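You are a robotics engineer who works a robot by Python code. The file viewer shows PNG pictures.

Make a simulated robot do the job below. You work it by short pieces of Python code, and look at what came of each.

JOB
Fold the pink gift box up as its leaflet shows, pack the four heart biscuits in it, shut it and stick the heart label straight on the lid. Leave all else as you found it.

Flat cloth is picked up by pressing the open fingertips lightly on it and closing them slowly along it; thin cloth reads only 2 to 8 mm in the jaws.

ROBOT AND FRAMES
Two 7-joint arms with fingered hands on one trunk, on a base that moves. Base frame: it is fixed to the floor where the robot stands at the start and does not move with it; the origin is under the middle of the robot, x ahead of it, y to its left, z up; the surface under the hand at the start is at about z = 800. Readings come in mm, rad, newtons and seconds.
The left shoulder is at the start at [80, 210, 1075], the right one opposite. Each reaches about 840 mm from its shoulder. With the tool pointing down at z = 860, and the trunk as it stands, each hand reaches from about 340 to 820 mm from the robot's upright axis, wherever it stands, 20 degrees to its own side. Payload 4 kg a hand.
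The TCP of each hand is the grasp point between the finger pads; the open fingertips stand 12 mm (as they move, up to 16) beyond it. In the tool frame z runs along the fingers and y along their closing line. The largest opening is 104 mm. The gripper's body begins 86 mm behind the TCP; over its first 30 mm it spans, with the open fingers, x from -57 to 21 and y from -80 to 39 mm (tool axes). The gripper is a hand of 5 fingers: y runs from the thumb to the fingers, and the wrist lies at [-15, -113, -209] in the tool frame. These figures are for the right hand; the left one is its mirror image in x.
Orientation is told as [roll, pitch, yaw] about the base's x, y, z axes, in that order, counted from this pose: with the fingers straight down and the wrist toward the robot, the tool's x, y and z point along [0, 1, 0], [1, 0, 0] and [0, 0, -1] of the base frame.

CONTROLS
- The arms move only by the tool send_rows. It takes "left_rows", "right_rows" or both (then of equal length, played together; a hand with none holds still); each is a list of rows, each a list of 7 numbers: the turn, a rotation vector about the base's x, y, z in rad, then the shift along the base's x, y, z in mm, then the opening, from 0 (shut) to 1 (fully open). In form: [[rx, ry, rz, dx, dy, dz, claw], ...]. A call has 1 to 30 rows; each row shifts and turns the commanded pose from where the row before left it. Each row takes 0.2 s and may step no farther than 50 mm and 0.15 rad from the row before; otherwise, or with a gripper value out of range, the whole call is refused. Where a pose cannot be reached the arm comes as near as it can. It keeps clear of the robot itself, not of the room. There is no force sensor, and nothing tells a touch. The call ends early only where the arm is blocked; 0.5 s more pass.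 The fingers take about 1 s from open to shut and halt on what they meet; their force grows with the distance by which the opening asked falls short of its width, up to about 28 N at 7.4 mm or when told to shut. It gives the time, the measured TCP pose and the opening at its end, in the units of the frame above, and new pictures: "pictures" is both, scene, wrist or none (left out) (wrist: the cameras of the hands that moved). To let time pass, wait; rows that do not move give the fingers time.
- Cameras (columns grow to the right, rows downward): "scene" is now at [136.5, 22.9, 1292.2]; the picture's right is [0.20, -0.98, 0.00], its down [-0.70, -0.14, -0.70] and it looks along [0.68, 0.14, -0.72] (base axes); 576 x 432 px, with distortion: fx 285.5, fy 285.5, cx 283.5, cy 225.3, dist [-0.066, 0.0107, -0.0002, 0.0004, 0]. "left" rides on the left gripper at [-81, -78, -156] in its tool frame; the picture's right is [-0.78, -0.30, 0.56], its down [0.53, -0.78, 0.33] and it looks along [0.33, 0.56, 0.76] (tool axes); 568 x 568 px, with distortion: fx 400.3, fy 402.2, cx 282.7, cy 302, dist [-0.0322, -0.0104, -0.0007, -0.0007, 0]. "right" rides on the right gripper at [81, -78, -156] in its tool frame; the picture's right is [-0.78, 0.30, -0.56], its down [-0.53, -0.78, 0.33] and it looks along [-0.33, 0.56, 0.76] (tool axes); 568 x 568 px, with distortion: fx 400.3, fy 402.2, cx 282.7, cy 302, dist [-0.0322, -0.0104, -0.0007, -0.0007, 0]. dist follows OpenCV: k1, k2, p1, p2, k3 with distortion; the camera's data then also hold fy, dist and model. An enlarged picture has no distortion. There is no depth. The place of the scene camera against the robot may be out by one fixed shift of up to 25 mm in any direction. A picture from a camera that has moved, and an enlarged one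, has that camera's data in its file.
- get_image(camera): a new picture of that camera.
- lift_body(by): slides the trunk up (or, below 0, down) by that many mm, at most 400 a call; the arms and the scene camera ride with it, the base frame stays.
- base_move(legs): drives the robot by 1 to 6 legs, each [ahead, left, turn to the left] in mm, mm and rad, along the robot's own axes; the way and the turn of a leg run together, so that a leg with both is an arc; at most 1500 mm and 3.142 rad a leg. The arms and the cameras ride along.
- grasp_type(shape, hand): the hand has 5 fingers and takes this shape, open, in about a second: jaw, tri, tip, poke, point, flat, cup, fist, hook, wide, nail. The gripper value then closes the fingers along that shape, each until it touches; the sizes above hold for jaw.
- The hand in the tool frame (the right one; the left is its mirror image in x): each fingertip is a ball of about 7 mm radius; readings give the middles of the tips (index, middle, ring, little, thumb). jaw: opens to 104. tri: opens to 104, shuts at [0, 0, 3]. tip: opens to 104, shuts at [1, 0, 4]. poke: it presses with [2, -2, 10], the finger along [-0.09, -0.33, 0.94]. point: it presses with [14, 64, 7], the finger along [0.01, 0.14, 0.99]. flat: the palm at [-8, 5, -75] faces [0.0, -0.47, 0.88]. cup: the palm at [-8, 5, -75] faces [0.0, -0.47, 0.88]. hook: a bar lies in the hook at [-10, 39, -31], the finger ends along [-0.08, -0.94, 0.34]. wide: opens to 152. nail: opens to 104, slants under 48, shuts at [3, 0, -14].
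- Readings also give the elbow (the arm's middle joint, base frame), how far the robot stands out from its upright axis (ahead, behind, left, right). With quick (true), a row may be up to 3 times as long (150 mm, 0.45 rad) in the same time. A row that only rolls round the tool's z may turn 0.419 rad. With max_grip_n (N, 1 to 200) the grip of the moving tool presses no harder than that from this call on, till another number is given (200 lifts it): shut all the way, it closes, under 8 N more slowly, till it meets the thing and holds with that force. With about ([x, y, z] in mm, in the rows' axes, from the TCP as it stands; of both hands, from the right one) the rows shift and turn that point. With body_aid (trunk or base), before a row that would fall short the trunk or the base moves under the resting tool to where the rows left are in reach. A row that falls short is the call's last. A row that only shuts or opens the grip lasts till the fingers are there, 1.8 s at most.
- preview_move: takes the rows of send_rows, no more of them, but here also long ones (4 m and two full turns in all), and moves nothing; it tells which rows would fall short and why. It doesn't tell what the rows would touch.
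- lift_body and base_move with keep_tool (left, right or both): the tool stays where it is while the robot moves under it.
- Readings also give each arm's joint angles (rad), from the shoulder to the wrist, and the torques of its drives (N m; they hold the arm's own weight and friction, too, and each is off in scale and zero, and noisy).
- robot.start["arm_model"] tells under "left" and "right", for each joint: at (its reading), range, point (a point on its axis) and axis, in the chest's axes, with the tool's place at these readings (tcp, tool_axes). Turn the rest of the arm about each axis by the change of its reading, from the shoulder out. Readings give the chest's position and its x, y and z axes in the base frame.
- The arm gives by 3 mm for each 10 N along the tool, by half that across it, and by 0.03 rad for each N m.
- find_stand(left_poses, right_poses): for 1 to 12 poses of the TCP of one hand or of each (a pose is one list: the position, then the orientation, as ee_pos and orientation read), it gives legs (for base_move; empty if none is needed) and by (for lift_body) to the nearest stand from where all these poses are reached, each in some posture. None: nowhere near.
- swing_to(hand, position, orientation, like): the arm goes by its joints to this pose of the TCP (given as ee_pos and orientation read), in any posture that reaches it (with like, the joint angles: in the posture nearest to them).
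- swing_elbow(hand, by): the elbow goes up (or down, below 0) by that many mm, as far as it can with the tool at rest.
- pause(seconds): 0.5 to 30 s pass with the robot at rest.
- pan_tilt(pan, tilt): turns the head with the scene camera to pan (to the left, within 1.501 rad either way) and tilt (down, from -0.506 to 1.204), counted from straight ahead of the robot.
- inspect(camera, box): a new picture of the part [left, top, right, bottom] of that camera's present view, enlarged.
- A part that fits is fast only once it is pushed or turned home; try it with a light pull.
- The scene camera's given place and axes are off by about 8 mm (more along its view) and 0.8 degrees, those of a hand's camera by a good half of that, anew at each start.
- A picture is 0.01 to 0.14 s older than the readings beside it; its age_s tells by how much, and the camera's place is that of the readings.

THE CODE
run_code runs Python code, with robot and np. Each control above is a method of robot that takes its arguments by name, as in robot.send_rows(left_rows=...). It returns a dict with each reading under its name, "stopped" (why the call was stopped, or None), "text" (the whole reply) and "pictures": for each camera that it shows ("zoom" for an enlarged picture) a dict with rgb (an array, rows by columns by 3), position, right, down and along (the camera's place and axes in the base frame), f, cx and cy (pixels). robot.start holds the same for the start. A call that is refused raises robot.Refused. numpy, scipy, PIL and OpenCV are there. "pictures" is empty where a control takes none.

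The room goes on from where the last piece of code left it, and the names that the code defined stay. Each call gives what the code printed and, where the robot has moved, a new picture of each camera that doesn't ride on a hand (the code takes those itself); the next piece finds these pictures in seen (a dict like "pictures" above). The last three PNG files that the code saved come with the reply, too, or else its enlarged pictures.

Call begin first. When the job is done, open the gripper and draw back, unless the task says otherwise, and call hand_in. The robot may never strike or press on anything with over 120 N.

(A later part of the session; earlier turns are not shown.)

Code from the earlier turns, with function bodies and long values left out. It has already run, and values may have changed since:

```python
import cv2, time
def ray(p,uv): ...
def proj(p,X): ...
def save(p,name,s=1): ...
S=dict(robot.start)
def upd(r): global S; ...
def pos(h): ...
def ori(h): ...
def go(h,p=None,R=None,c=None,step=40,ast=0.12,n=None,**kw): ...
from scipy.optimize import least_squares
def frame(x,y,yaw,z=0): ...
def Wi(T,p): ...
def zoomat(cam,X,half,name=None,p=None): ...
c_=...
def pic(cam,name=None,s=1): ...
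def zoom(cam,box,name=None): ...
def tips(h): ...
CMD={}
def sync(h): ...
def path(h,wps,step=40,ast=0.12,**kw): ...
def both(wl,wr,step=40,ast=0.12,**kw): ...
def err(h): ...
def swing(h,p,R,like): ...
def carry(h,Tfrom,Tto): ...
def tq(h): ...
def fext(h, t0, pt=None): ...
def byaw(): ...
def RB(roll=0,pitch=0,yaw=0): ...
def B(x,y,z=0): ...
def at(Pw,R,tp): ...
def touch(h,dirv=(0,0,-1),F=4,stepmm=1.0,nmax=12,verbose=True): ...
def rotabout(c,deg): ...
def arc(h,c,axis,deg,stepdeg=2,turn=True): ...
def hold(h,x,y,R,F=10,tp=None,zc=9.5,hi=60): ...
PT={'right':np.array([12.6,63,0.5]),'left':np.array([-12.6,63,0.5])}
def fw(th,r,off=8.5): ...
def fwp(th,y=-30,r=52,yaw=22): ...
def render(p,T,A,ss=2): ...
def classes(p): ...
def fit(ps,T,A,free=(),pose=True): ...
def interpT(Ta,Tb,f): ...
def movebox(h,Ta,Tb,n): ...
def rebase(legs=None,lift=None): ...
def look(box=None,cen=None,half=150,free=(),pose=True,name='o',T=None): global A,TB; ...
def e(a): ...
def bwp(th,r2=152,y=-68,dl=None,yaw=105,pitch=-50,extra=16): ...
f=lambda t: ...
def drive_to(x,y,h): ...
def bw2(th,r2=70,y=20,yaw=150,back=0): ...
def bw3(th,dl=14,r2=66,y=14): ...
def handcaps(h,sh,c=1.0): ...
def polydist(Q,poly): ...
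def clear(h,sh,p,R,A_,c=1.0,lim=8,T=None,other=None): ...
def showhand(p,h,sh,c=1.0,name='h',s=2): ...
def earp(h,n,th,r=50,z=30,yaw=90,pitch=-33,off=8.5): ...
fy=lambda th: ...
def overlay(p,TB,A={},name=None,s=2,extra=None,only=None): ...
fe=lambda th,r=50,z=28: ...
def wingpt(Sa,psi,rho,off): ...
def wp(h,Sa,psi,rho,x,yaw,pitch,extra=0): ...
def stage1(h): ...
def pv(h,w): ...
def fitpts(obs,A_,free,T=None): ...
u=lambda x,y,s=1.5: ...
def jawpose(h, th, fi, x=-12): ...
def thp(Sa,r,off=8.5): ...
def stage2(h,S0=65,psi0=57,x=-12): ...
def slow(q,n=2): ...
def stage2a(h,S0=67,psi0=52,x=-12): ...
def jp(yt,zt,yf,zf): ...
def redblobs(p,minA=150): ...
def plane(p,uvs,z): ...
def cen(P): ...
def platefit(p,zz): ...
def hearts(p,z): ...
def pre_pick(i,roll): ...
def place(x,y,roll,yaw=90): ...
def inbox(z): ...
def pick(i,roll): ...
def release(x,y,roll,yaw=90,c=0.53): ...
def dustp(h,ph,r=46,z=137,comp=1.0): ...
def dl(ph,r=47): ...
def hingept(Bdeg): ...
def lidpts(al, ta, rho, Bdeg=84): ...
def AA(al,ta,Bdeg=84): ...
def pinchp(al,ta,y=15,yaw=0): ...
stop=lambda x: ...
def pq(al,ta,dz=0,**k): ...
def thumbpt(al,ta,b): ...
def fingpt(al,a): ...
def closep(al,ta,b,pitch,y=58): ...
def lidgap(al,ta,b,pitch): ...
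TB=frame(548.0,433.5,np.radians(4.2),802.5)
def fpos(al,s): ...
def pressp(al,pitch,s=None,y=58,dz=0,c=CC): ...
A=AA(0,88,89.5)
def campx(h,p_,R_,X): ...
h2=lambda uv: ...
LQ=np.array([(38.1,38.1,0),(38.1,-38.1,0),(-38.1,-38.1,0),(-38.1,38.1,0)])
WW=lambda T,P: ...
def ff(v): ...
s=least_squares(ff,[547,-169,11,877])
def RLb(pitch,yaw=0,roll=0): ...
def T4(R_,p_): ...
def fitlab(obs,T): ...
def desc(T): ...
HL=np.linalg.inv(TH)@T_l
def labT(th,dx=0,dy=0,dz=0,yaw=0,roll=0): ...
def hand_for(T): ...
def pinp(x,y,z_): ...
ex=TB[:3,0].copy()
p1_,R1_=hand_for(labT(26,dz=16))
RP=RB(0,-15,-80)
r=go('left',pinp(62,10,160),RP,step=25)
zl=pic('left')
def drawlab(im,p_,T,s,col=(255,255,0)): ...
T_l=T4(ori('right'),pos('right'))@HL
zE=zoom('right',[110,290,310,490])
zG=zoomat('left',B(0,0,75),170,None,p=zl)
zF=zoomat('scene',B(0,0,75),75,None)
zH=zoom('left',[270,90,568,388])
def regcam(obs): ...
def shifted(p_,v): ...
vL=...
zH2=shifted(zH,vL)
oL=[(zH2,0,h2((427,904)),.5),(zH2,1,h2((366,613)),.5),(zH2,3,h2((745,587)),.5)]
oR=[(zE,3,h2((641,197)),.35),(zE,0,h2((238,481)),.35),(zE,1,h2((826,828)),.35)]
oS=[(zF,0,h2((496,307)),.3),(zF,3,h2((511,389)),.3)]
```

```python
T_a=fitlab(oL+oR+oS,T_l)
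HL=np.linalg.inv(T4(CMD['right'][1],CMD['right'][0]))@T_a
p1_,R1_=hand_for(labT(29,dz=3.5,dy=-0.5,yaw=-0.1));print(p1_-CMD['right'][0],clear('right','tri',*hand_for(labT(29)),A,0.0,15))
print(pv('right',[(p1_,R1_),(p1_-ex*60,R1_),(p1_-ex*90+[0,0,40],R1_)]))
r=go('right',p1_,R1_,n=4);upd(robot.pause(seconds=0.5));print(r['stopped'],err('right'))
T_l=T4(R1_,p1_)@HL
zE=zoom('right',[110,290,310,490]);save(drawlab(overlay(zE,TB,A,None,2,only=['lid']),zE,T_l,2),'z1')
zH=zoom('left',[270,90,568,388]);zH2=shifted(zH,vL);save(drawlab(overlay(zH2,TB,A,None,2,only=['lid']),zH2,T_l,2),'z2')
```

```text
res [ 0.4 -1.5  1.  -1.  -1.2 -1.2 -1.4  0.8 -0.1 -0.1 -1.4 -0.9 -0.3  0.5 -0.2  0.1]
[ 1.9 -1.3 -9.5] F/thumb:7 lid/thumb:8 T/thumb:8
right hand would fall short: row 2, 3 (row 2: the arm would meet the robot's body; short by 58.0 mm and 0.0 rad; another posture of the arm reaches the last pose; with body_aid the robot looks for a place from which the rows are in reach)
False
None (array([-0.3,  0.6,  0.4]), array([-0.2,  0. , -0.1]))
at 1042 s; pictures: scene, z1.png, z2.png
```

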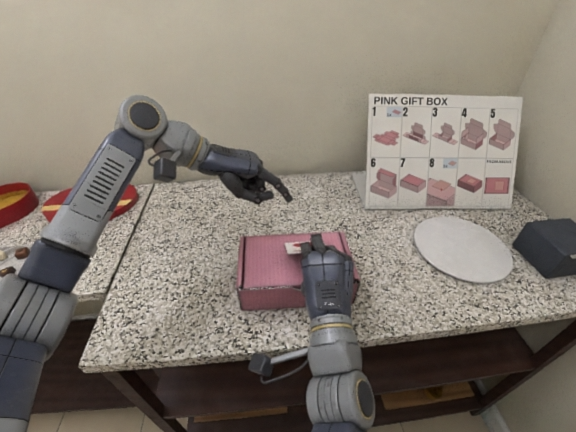

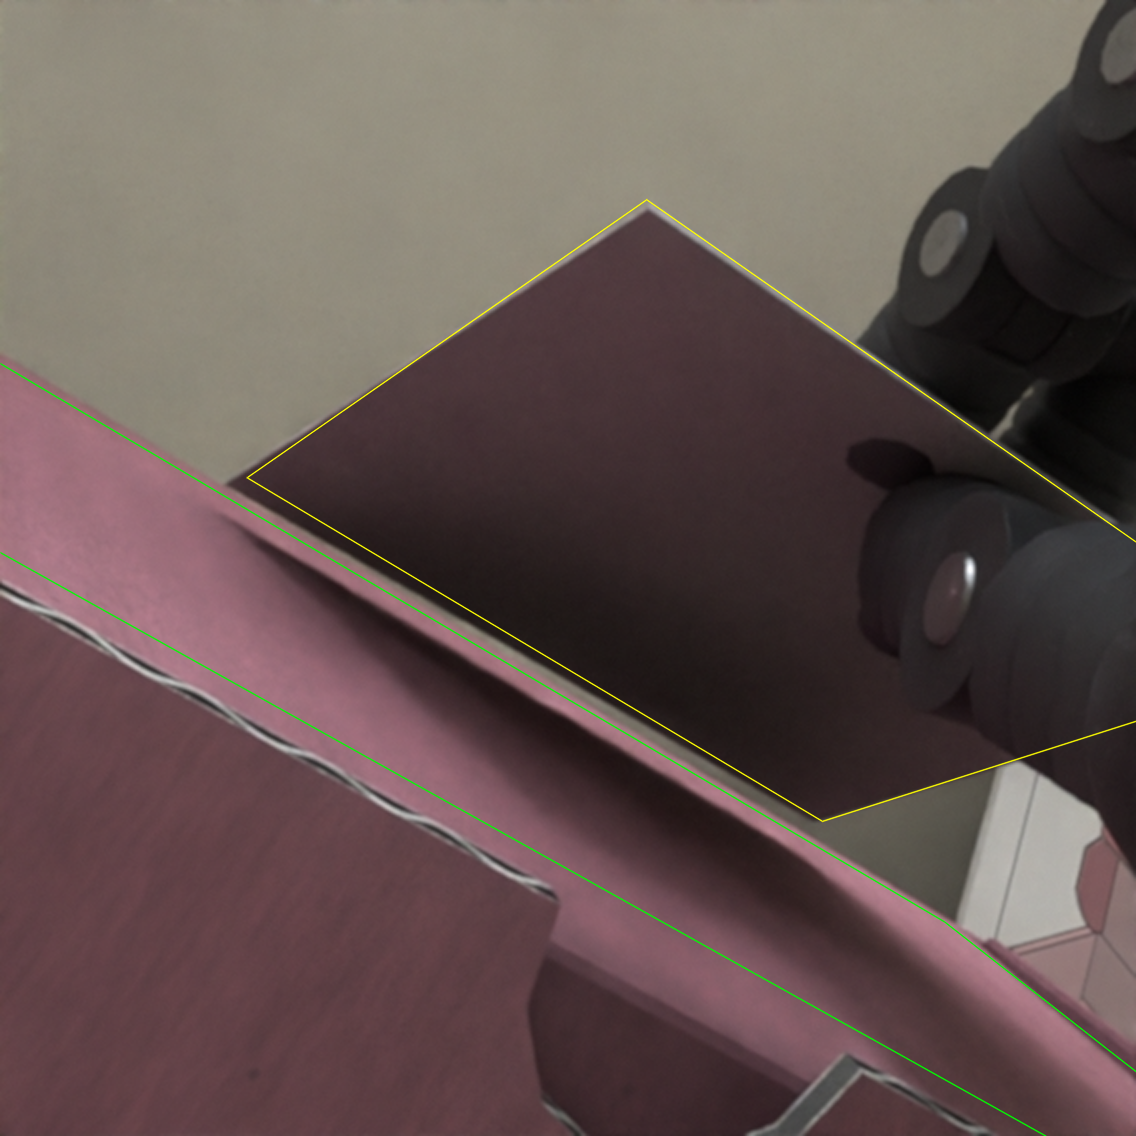

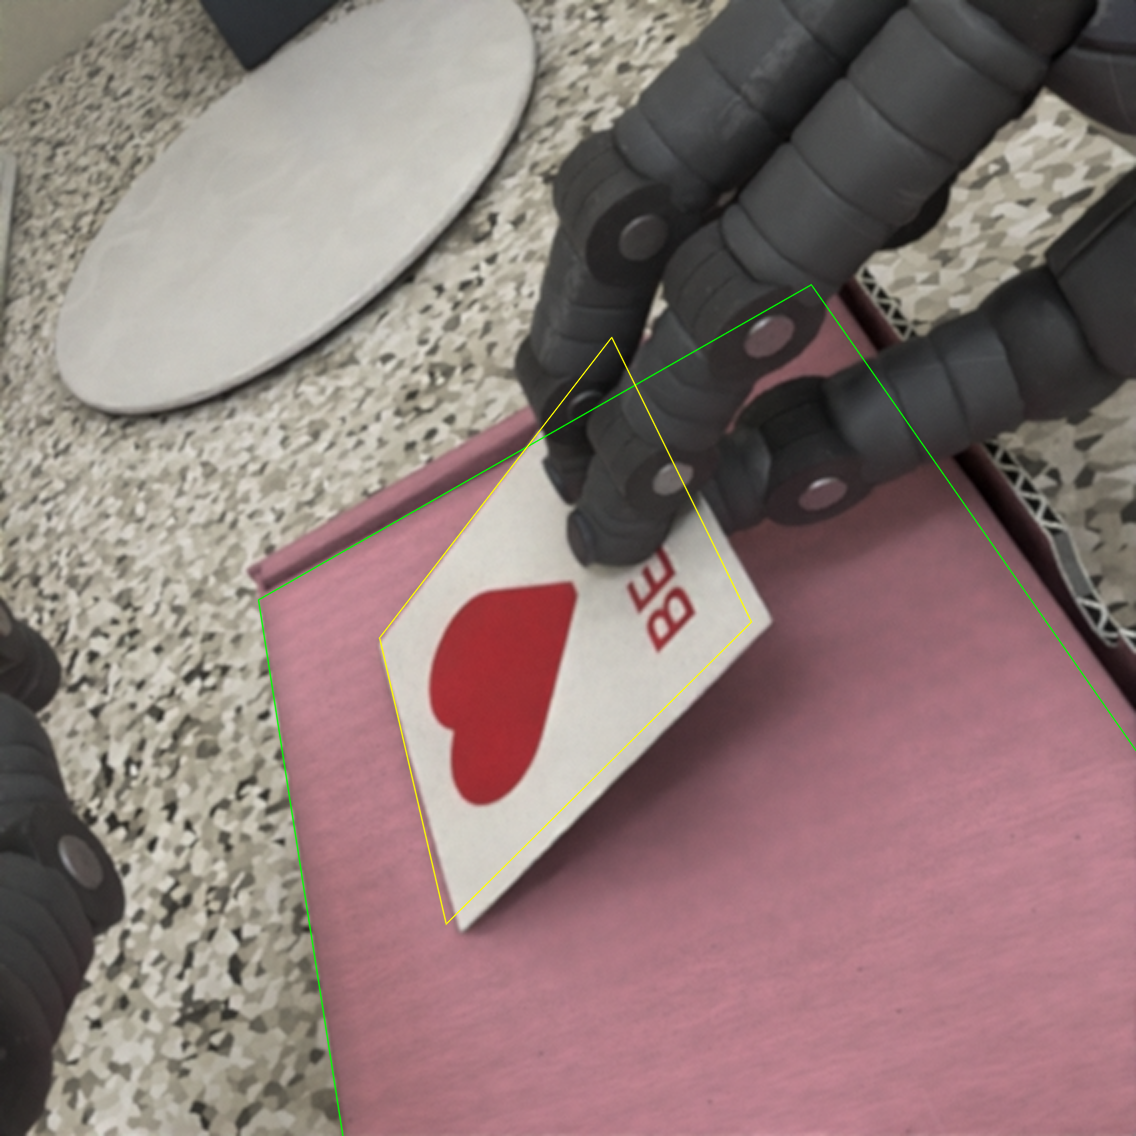

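```python
r=go('right',CMD['right'][0]+[0,0,25],n=3)
r=upd(robot.base_move(legs=[[-90.,0.,0.]],keep_tool='both'));print(r['stopped'],S['robot x, y, heading'],err('right'),err('left'),S['right_elbow'],S['left_elbow'])
sync('left');sync('right')
p1_,R1_=hand_for(labT(29,dz=0))
print(pv('right',[(p1_,R1_),(p1_-ex*50,R1_),(p1_-ex*60+[0,0,40],R1_)]),pv('left',[(pinp(33,-20,120),RP),(pinp(33,-20,76),RP),(pinp(-33,-50,76),RP)]))
z=look(cen=B(0,0,50),half=100,free=[],pose=True,name='o')
```

```text
None [-87.2, 442.2, -0.004] (array([-0. , -1.1,  0.6]), array([-0.2,  0.1,  0.1])) (array([ 1.1,  0.1, -0.3]), array([-0.2,  0. ,  0. ])) [3.4, 470.7, 866.3] [294.8, 696.8, 1046.3]
every row is in reach
every row is in reach
True True
pose [551.9 434.7] 4.21 {} 3807
at 1045 s; pictures: scene, o.png
```

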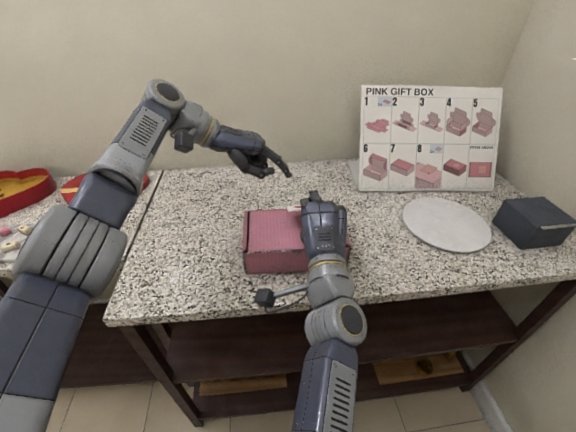

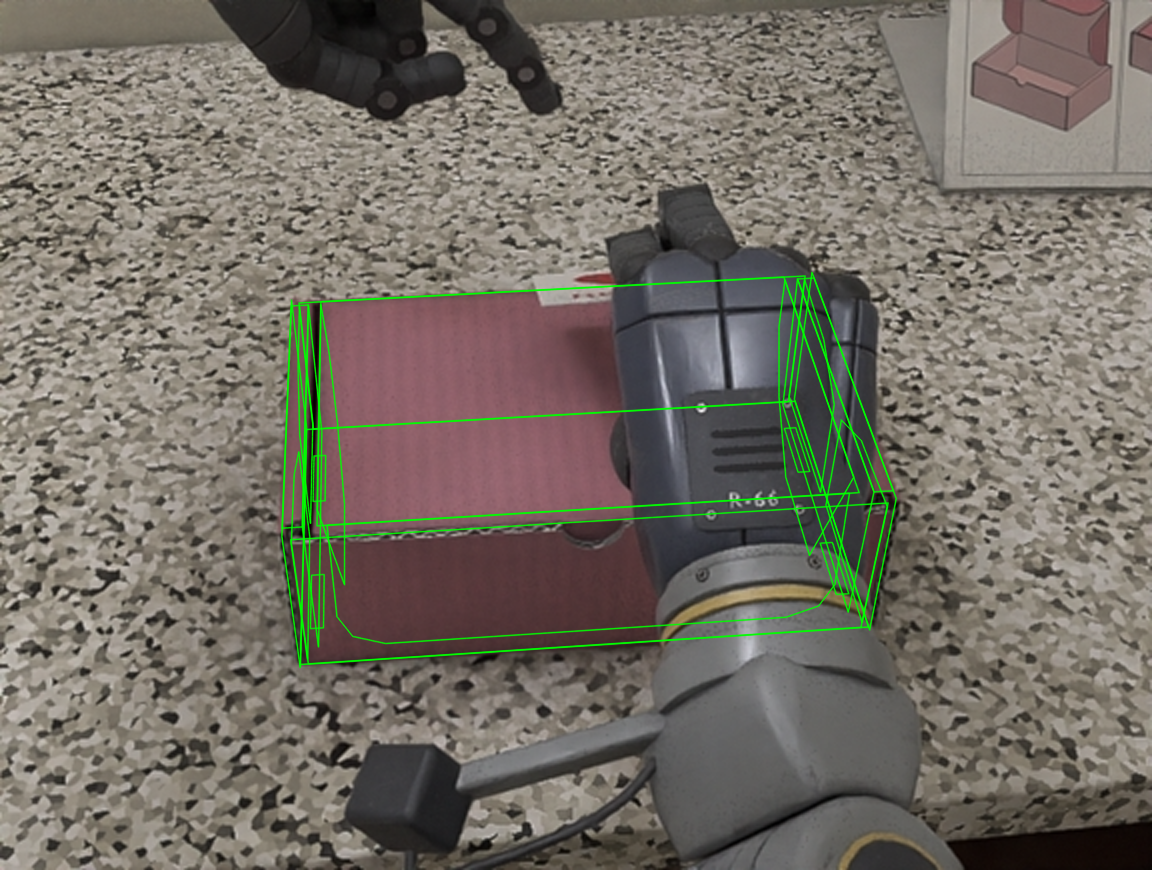

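```python
TB=frame(550.6,433.8,np.radians(3.36),802.5);ex=TB[:3,0].copy();ey=TB[:3,1].copy()
p1_,R1_=hand_for(labT(29,dz=3.0,dx=1.5,dy=-1.5,yaw=-0.4))
r=go('right',p1_,R1_,n=5)
RP=RB(0,-15,-80)
r=go('left',pinp(45,15,140),RP,step=15);upd(robot.pause(seconds=0.5));print(r['stopped'],err('right'),err('left'))
zE=zoom('right',[110,290,310,490]);save(zE['rgb'],'z1',2)
zH=zoom('left',[270,100,568,398]);save(zH['rgb'],'z2',2)
zI=zoom('left',[270,270,568,568]);save(zI['rgb'],'z3',2)
```

```text
None (array([-0.9, -1.8, -0.8]), array([-0.2,  0. , -0.1])) (array([-0.7,  0. ,  0.2]), array([-0.2, -0.1,  0.1]))
at 1048 s; pictures: scene, z1.png, z2.png, z3.png
```

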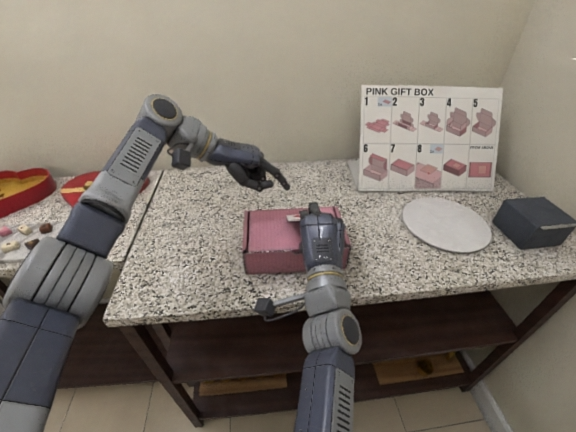

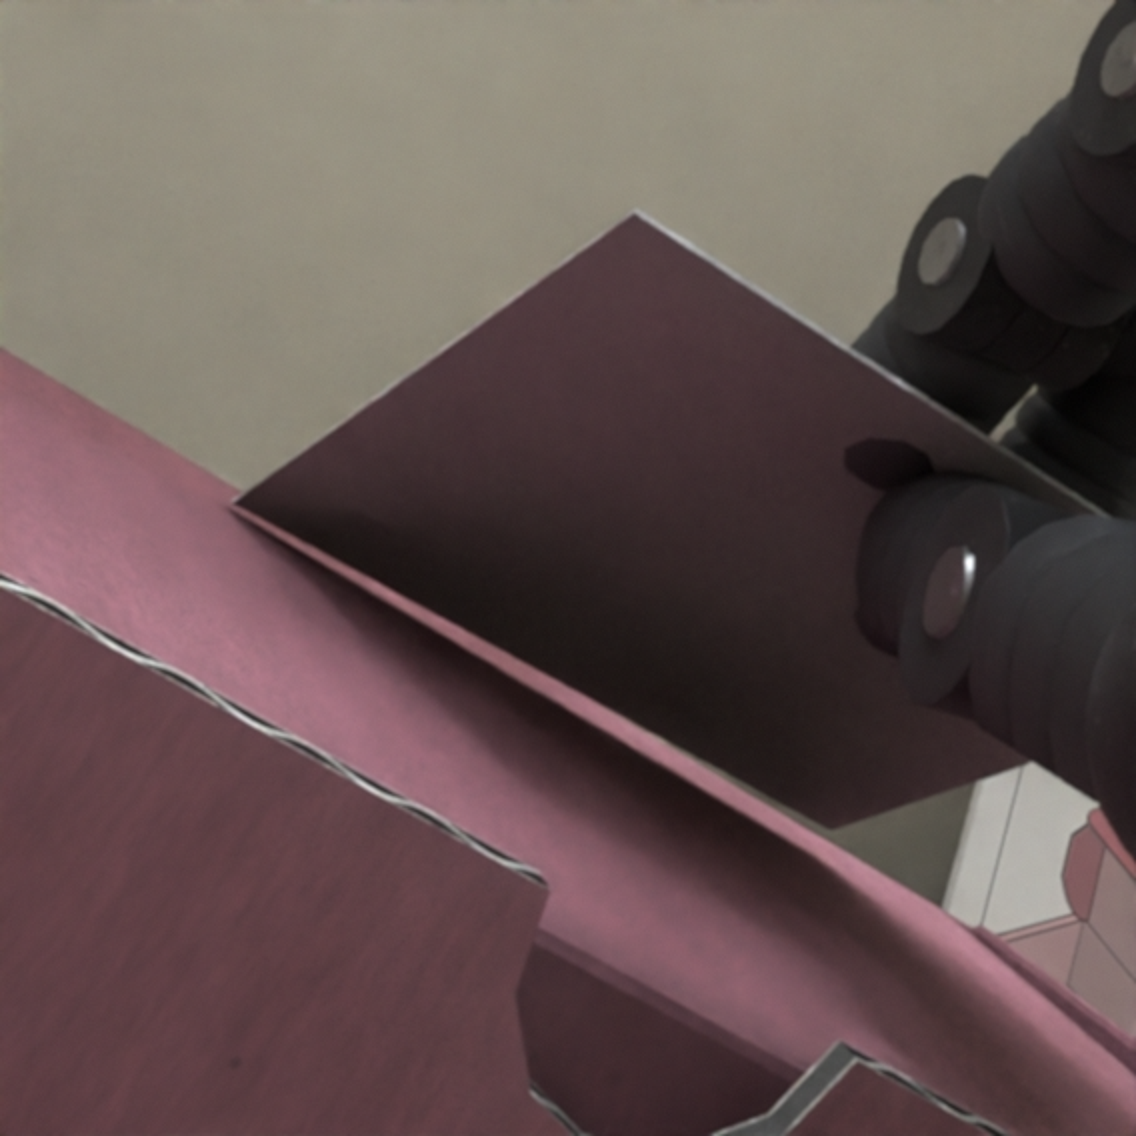

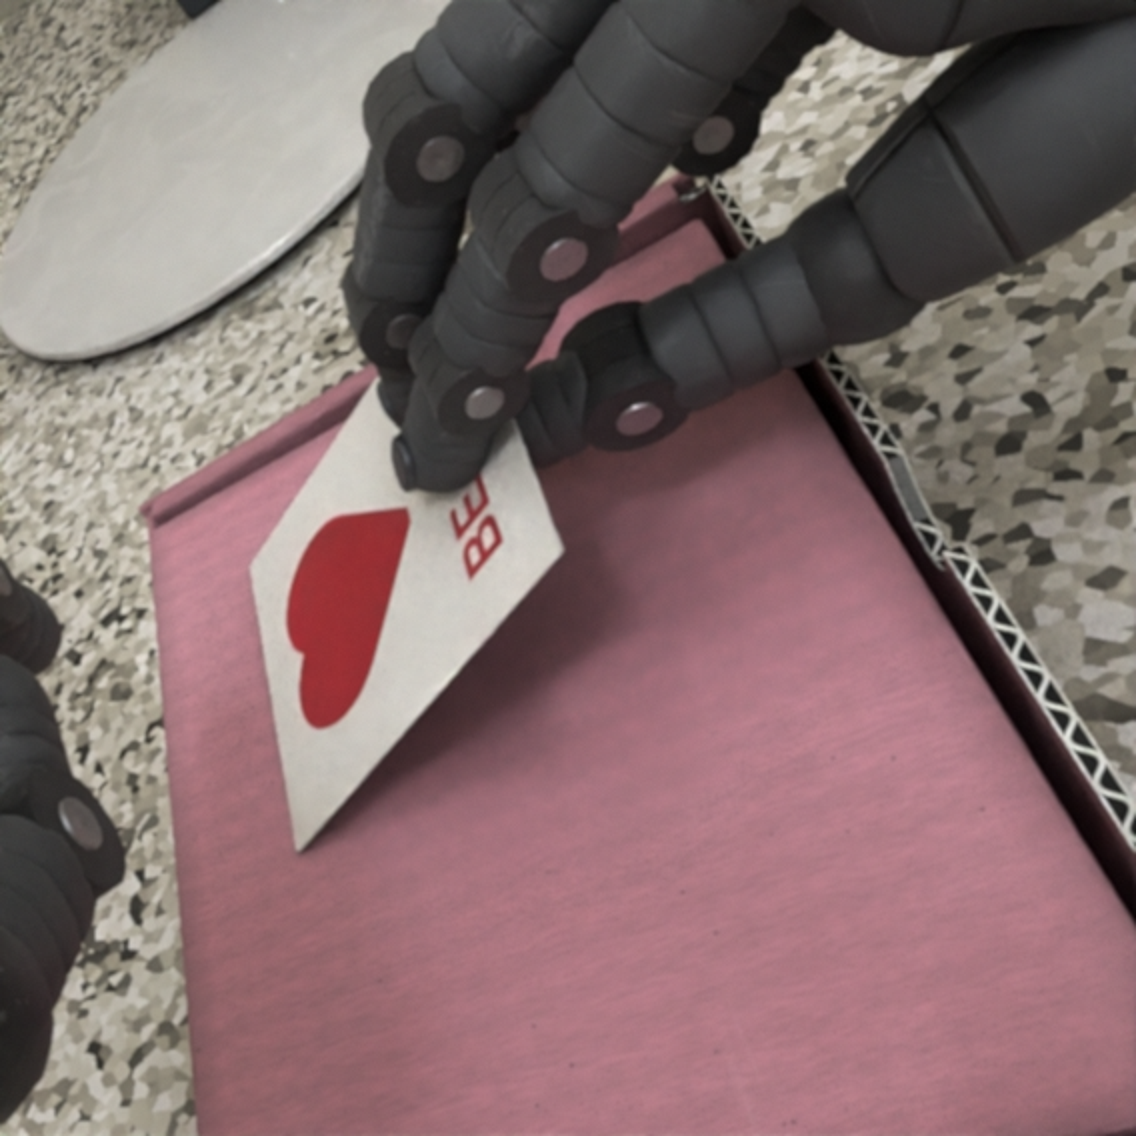

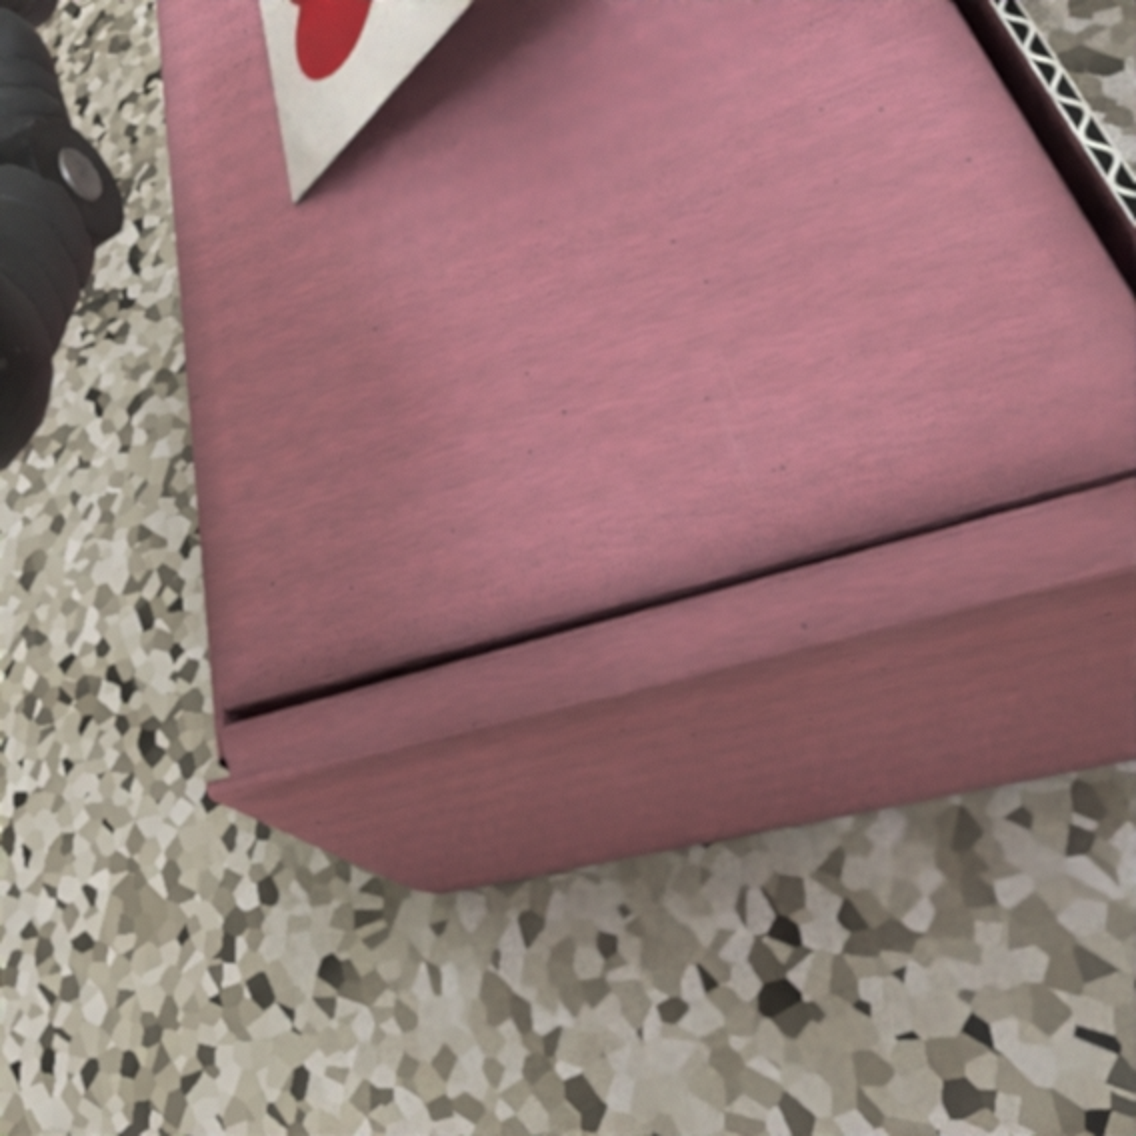

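```python
vL=regcam([(zH,(68,-109.5,70),h2((140,511))),(zI,(68,109.5,70),h2((208,788))),(zI,(68,109.5,-1),h2((432,893))),(zH,(-69,-105.5,69),h2((712,181)))])
zH2=shifted(zH,vL);zI2=shifted(zI,vL)
def onlid(p_,uvs,z_=69.0): return np.array([Wi(TB,q_) for q_ in plane(p_,h2(uvs),802.5+z_)])
print('back edge',onlid(zH2,[(149,531),(198,1136)],69.5),onlid(zI2,[(215,700)],69.5))
print('front rim',onlid(zH2,[(712,181),(833,365),(962,560),(1130,822)],69))
print('lid front',onlid(zH2,[(700,218),(800,372),(1136,918)],66))
oL=[(zH2,0,h2((299,853)),.5),(zH2,1,h2((250,568)),.5),(zH2,3,h2((565,550)),.5)]
oR=[(zE,3,h2((636,209)),.35),(zE,0,h2((232,501)),.35),(zE,1,h2((833,829)),.35)]
for nm,o_ in (('L',oL),('R',oR),('all',oL+oR)):
    T_=fitlab(o_,T_l);print(nm,desc(np.linalg.inv(TB)@T_),WW(np.linalg.inv(TB)@T_,LQ)[:2])
    if nm=='R': T_R=T_
    if nm=='L': T_L=T_
```

```text
cam off [-4.2  2.9 -2. ] [ 0.3 -1.1  1.   0.7  1.1  0.1 -2.9 -0.2 -0.2  0.1 -0.1]
back edge [[ 66.6 -99.6  69.5]
 [ 66.7  59.8  69.5]] [[66.5 96.5 69.5]]
front rim [[ -70.5 -103.3   69. ]
 [ -70.7  -37.5   69. ]
 [ -70.9   13.6   69. ]
 [ -70.7   63.3   69. ]]
lid front [[-65.5 -98.7  66. ]
 [-66.2 -43.4  66. ]
 [-66.   74.   66. ]]
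res [-0. -0. -0.  0.  0. -0.]
L (array([  6.6, -23.8,  90.8]), array([-2.2, 29.3, -1.1])) [[ 39.9  13.6  70.9]
 [ 39.8 -62.5  73.4]]
res [-0. -0. -0. -0. -0.  0.]
R (array([  1.5, -22.4,  90.4]), array([-2.2, 29.4, -1.3])) [[ 34.8  15.   70.4]
 [ 34.6 -61.2  73. ]]
res [ 0.6 -0.   0.9 -0.1 -0.5  0.1 -0.3  0.3  1.2  0.1 -1.  -0.8]
all (array([  6.5, -24. ,  90.6]), array([-2.2, 29.9, -1.4])) [[ 39.7  13.3  70.3]
 [ 39.3 -62.8  72.9]]
at 1048 s; pictures: none, as the robot has not moved
```

```python
HL=np.linalg.inv(T4(CMD['right'][1],CMD['right'][0]))@T_L
r=go('right',CMD['right'][0]+[0,0,2],n=1)
p1_,R1_=hand_for(labT(29.3,dz=2.0));r=go('right',p1_,R1_,n=3)
p1_,R1_=hand_for(labT(29.3,dz=0.3));r=go('right',p1_,R1_,n=2)
upd(robot.pause(seconds=0.5));print(r['stopped'],err('right'),err('left'))
zE=zoom('right',[110,290,310,490]);save(zE['rgb'],'z1',2)
zH=zoom('left',[270,100,568,398]);save(zH['rgb'],'z2',2)
```

```text
None (array([ 0.8, -0.8, -0.1]), array([-0.3,  0. , -0.5])) (array([-0.7,  0.1,  0.1]), array([-0.2, -0.1,  0.1]))
at 1051 s; pictures: scene, z1.png, z2.png
```

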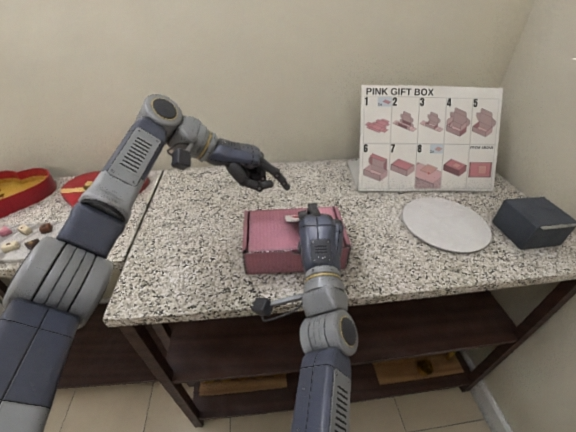

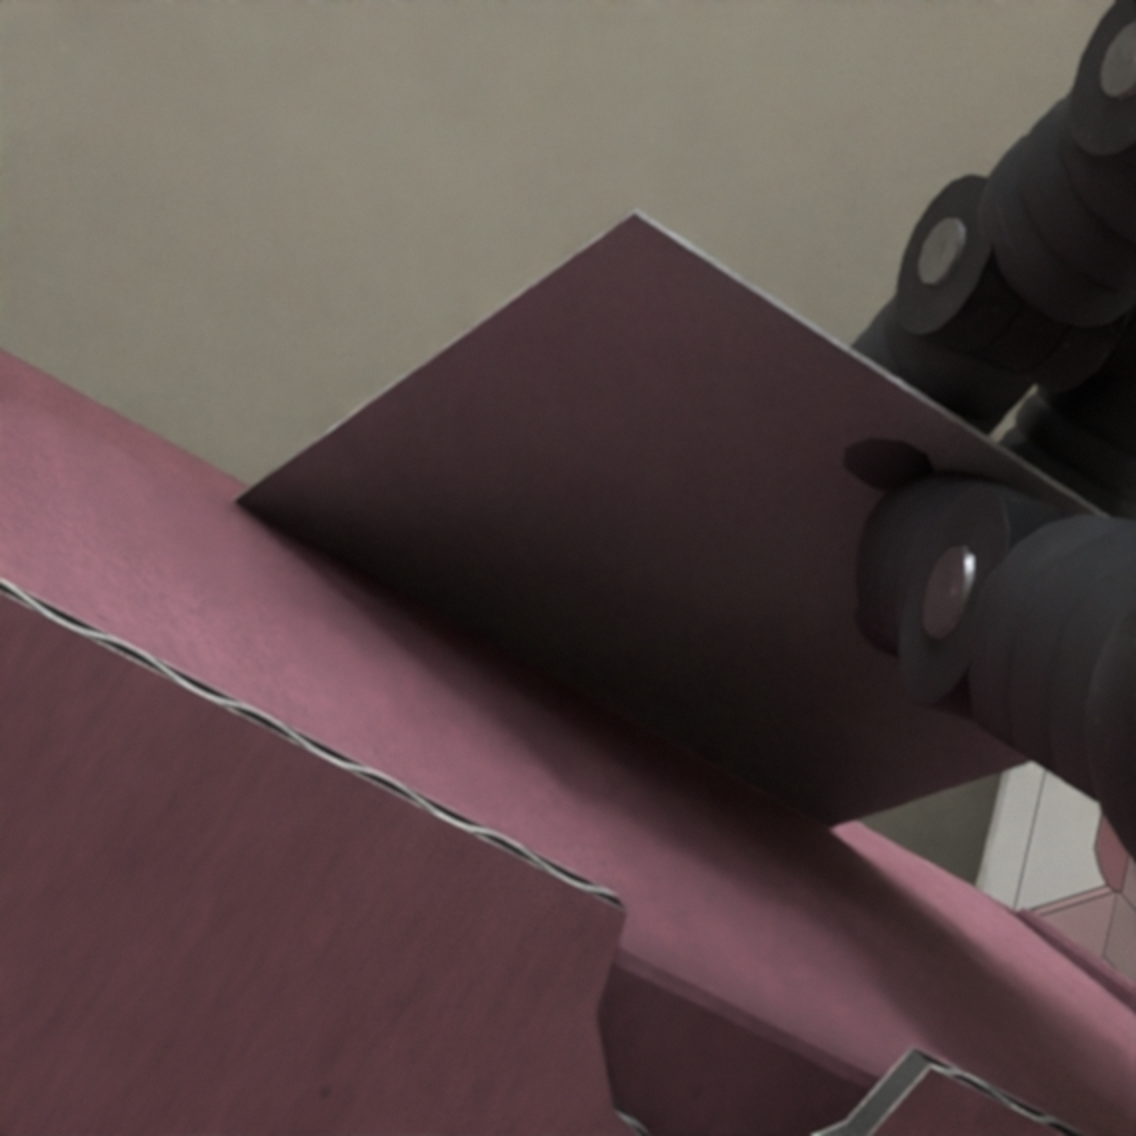

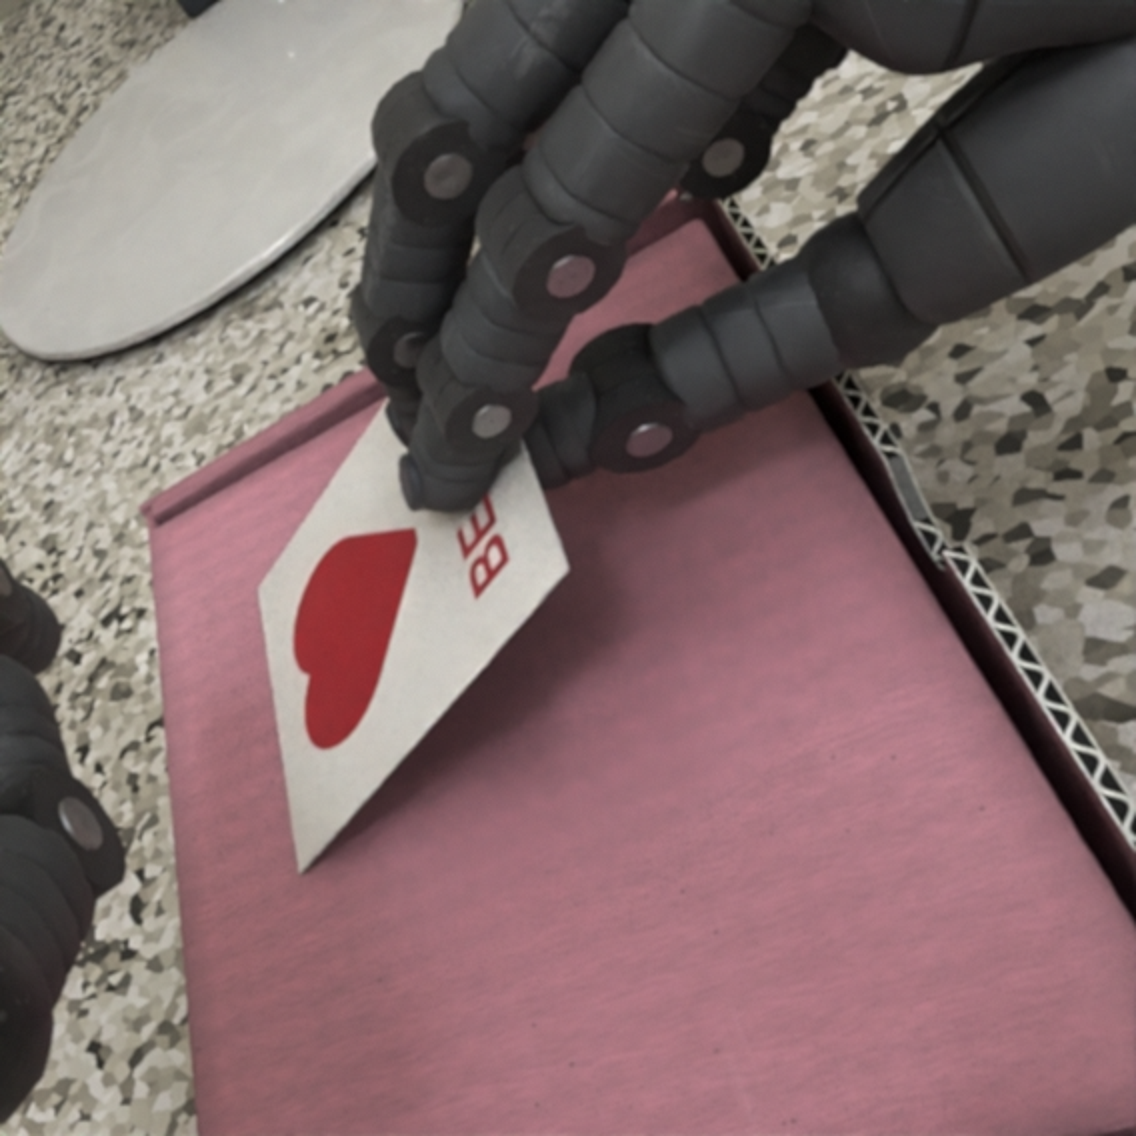

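```python
zH2=shifted(zH,vL)
for z_ in (68.5,69.5,70.5): print(onlid(zH2,[(301,874),(258,591)],z_))
oL=[(zH2,0,h2((301,874)),.5),(zH2,1,h2((258,591)),.5),(zH2,3,h2((570,568)),.5)]
T_L=fitlab(oL,T_l);print(desc(np.linalg.inv(TB)@T_L),WW(np.linalg.inv(TB)@T_L,LQ)[:2])
oR=[(zE,3,h2((636,209)),.35),(zE,0,h2((234,500)),.35),(zE,1,h2((832,827)),.35)]
T_R=fitlab(oR,T_l);print(desc(np.linalg.inv(TB)@T_R),WW(np.linalg.inv(TB)@T_R,LQ)[:2])
zr=pic('right')
tipL=pos('left')+ori('left')@np.array(S['left_fingertips'][0]);print(Wi(TB,tipL),S['left_fingertips'][0],(proj(zr,tipL)+.25)*2)
save(zr['rgb'],'r',2)
```

```text
[[ 41.3  16.3  68.5]
 [ 41.2 -60.4  68.5]]
[[ 40.8  17.2  69.5]
 [ 40.7 -59.1  69.5]]
[[ 40.3  18.   70.5]
 [ 40.2 -57.9  70.5]]
res [ 0. -0. -0.  0.  0.  0.]
(array([  7.1, -20.3,  88.6]), array([ 0.1, 29. ,  0. ])) [[ 40.5  17.8  70.2]
 [ 40.4 -58.4  70. ]]
res [-0.  0. -0.  0.  0. -0.]
(array([  3.1, -18.6,  88.6]), array([ 0. , 29.4, -0.2])) [[ 36.4  19.4  69.8]
 [ 36.1 -56.8  69.8]]
[ 42.9  15.7 140.4] [-13.9, 62.4, 0.2] [[437.4 557.9]]
at 1051 s; pictures: r.png
```

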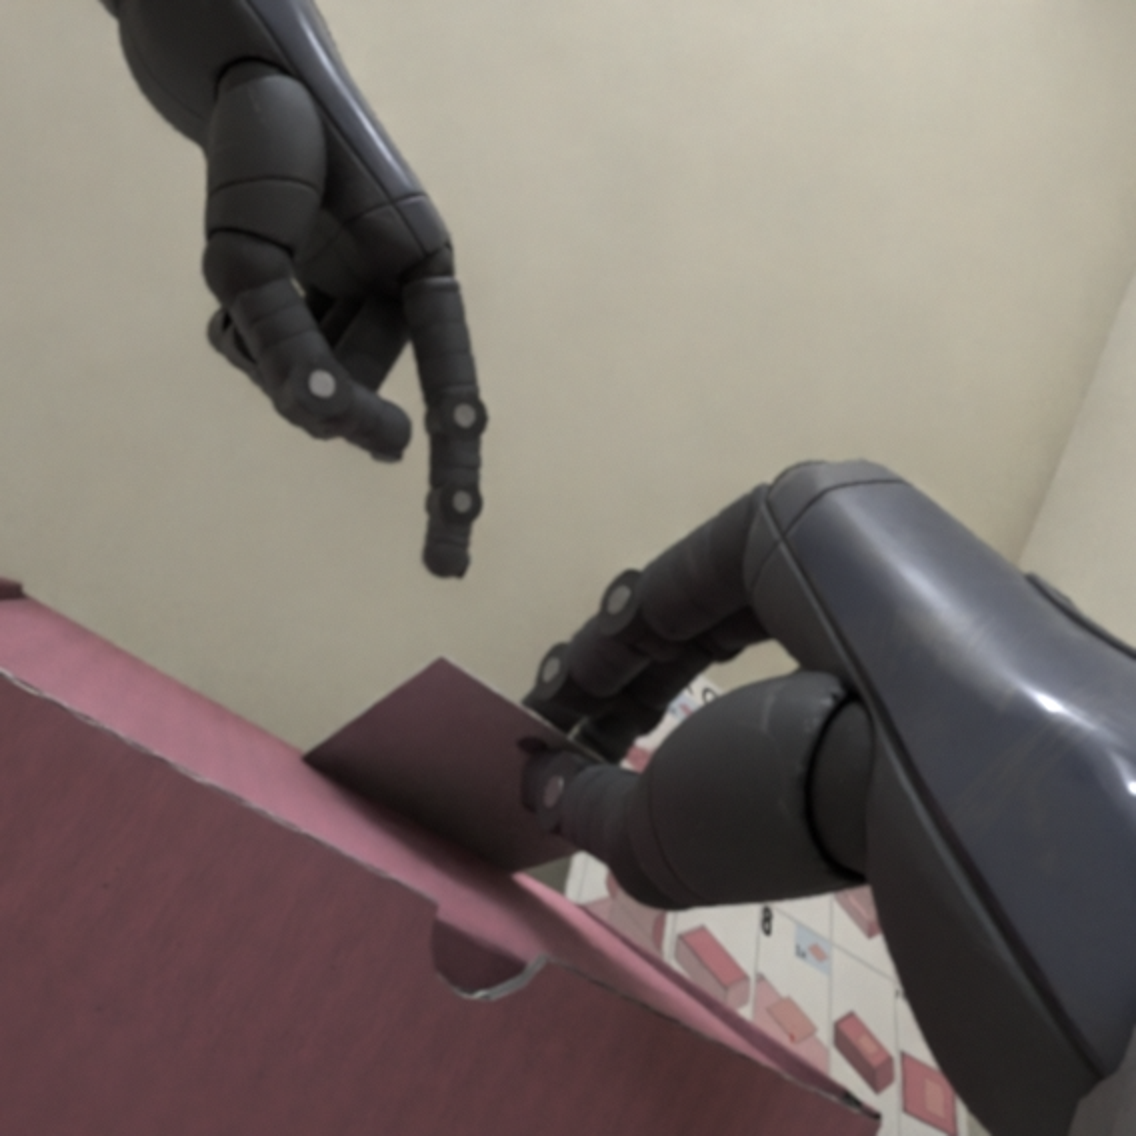

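```python
r=go('right',CMD['right'][0]-ex*2,n=2)
TB=frame(550.6-4.0,433.8+2.2,np.radians(3.36),802.5)
PT['left']=np.array([-13.4,62.7,0.3])
r=path('left',[(pinp(34,-20,110),RP),(pinp(32,-20,90),RP,None,3)],step=15);upd(robot.pause(seconds=0.5));print(r['stopped'],err('right'),err('left'))
zl=pic('left');zH=zoomat('left',B(20,-20,80),130,None,p=zl);save(zH['rgb'],'z2',2)
zF=zoomat('scene',B(20,-20,80),48,None);save(zF['rgb'],'z3',2)
```

```text
None (array([ 0.7, -1.4,  1. ]), array([-0.3, -0.1, -0.4])) (array([-0.9,  0.8,  1.2]), array([-0.2, -0.1,  0.1]))
at 1054 s; pictures: scene, z2.png, z3.png
```

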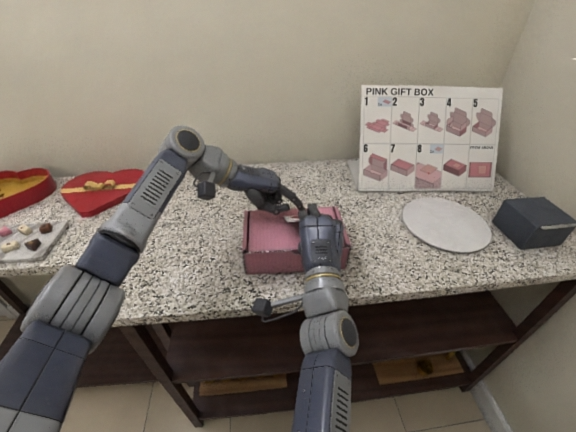

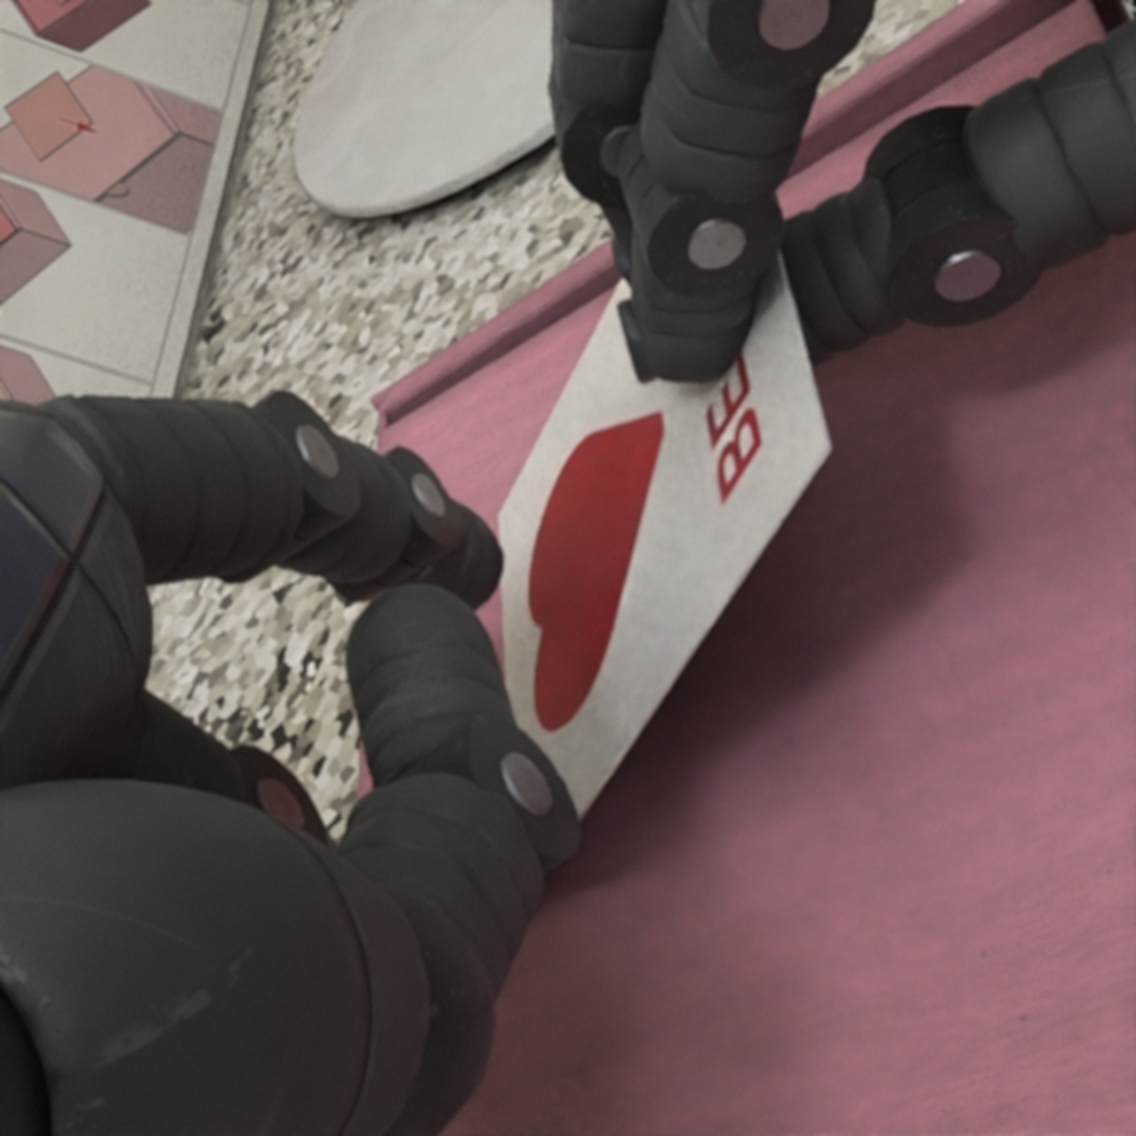

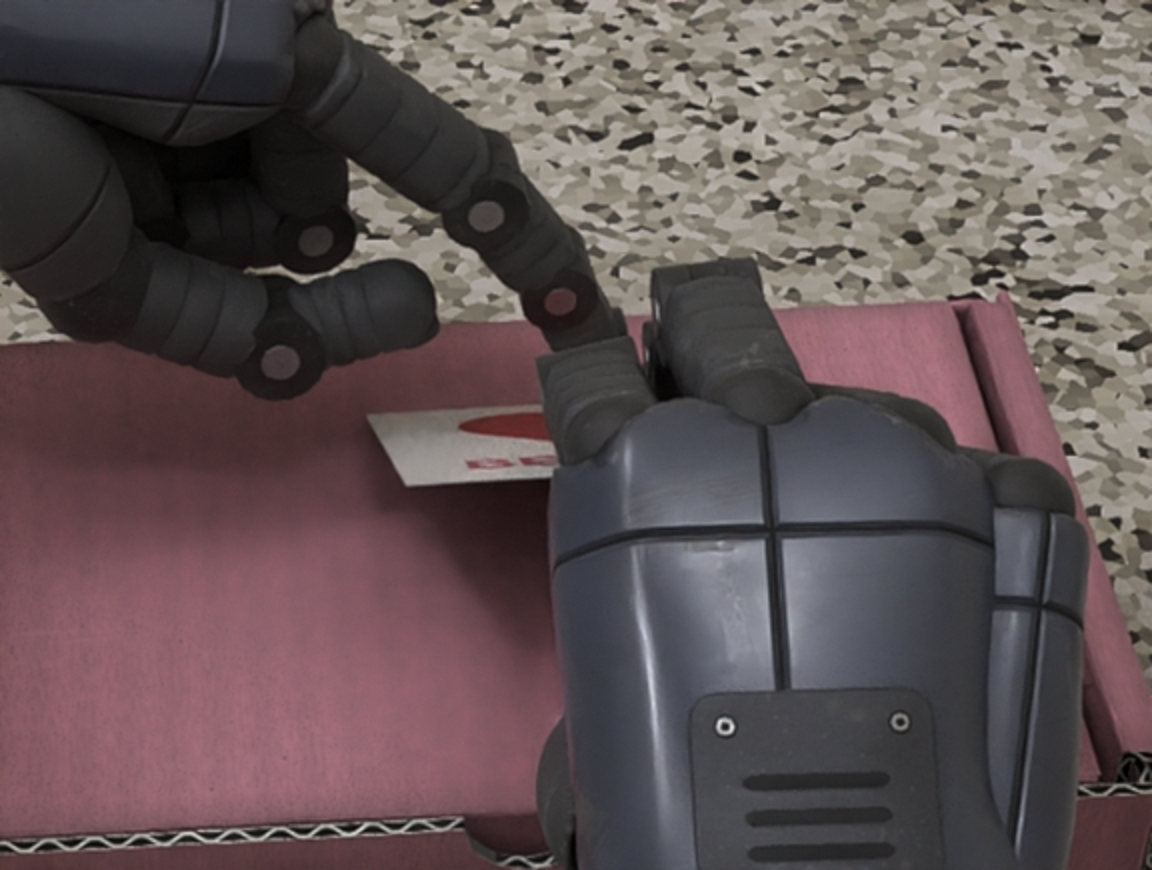

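```python
tipL=pos('left')+ori('left')@PT['left'];print(Wi(TB,tipL),(proj(zH,tipL)+.25)*2)
vis=ray(zH,h2([(457,563)]));print(vis)
def ff(v):
    T=labT(29.2,dx=v[0],dy=v[1],dz=v[2]);P=WW(T,LQ);uv=proj(zH,P)
    def dl(a,b,q_): d_=(b-a)/np.linalg.norm(b-a);q_=h2(q_)-a;return q_[0]*d_[1]-q_[1]*d_[0]
    return np.r_[uv[1]-h2((498,518)),uv[3]-h2((832,449)),dl(uv[3],uv[0],(582,818)),dl(uv[0],uv[1],(504,670)),v*0.2]
s=least_squares(ff,np.zeros(3));print(s.x,s.fun)
c_=np.array(zH['position']);d_=plane(zH,h2([(457,563)]),tipL[2])[0]-c_;d_/=np.linalg.norm(d_)
print('ball seen',Wi(TB,c_+d_*np.linalg.norm(tipL-c_)))
```

```text
[ 31.1 -19.1  91.4] [[446.4 562.2]]
Traceback (most recent call last):
  File "code175", line 2, in <module>
    vis=ray(zH,h2([(457,563)]));print(vis)
  File "code2", line 14, in ray
    n=cv2.undistortPoints(np.array([[uv]],float),K,d)[0,0]
      ~~~~~~~~~~~~~~~~~~~^^^^^^^^^^^^^^^^^^^^^^^^^^^^
cv2.error: OpenCV(4.12.0) /io/opencv/modules/core/src/matrix_transform.cpp:181: error: (-215:Assertion failed) _src.dims() <= 2 && esz <= 32 in function 'transpose'
at 1054 s; pictures: none, as the robot has not moved
```

```python
def ff(v):
    T=labT(29.2,dx=v[0],dy=v[1],dz=v[2]);P=WW(T,LQ);uv=proj(zH,P)
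    def dl(a,b,q_): d_=(b-a)/np.linalg.norm(b-a);q_=h2(q_)-a;return q_[0]*d_[1]-q_[1]*d_[0]
    return np.r_[uv[1]-h2((498,518)),uv[3]-h2((832,449)),dl(uv[3],uv[0],(582,818)),dl(uv[0],uv[1],(504,670)),v*0.2]
s=least_squares(ff,np.zeros(3));print(s.x,s.fun)
c_=np.array(zH['position']);d_=plane(zH,h2([(457,563)]),tipL[2])[0]-c_;d_/=np.linalg.norm(d_)
print('ball seen',Wi(TB,c_+d_*np.linalg.norm(tipL-c_)))
```

```text
[-2.1  6.4  2.9] [ 0.6 -8.3  1.4  5.7  1.6 -1.1 -0.4  1.3  0.6]
ball seen [ 30.1 -19.   90.5]
at 1054 s; pictures: none, as the robot has not moved
```

```python
def dl(a,b,q_): d_=(b-a)/np.linalg.norm(b-a);q_=h2(q_)-a;return q_[0]*d_[1]-q_[1]*d_[0]
def ff(v):
    T=labT(v[3],dx=v[0],dy=v[1],dz=v[2],yaw=v[4],roll=v[5]);P=WW(T,LQ);uv=proj(zH,P)
    return np.r_[uv[1]-h2((498,518)),uv[3]-h2((832,449)),dl(uv[3],uv[0],(582,818)),dl(uv[0],uv[1],(504,670)),dl(uv[1],uv[2],(622,283)),dl(uv[2],uv[3],(782,265))]
s=least_squares(ff,[0,0,0,29,0,0]);print(s.x,s.fun)
zE=zoom('right',[110,290,310,490]);save(zE['rgb'],'z1',2)
save(drawlab(overlay(zH,TB,A,None,2,only=['lid','SR']),zH,labT(s.x[3],dx=s.x[0],dy=s.x[1],dz=s.x[2],yaw=s.x[4],roll=s.x[5]),2),'z2')
```

```text
[ 0.6  3.  -1.4 29.3  2.1  0.7] [-0.2  0.2 -0.1  0.1  0.2  0.4 -0.2 -0.3]
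at 1054 s; pictures: z1.png, z2.png
```

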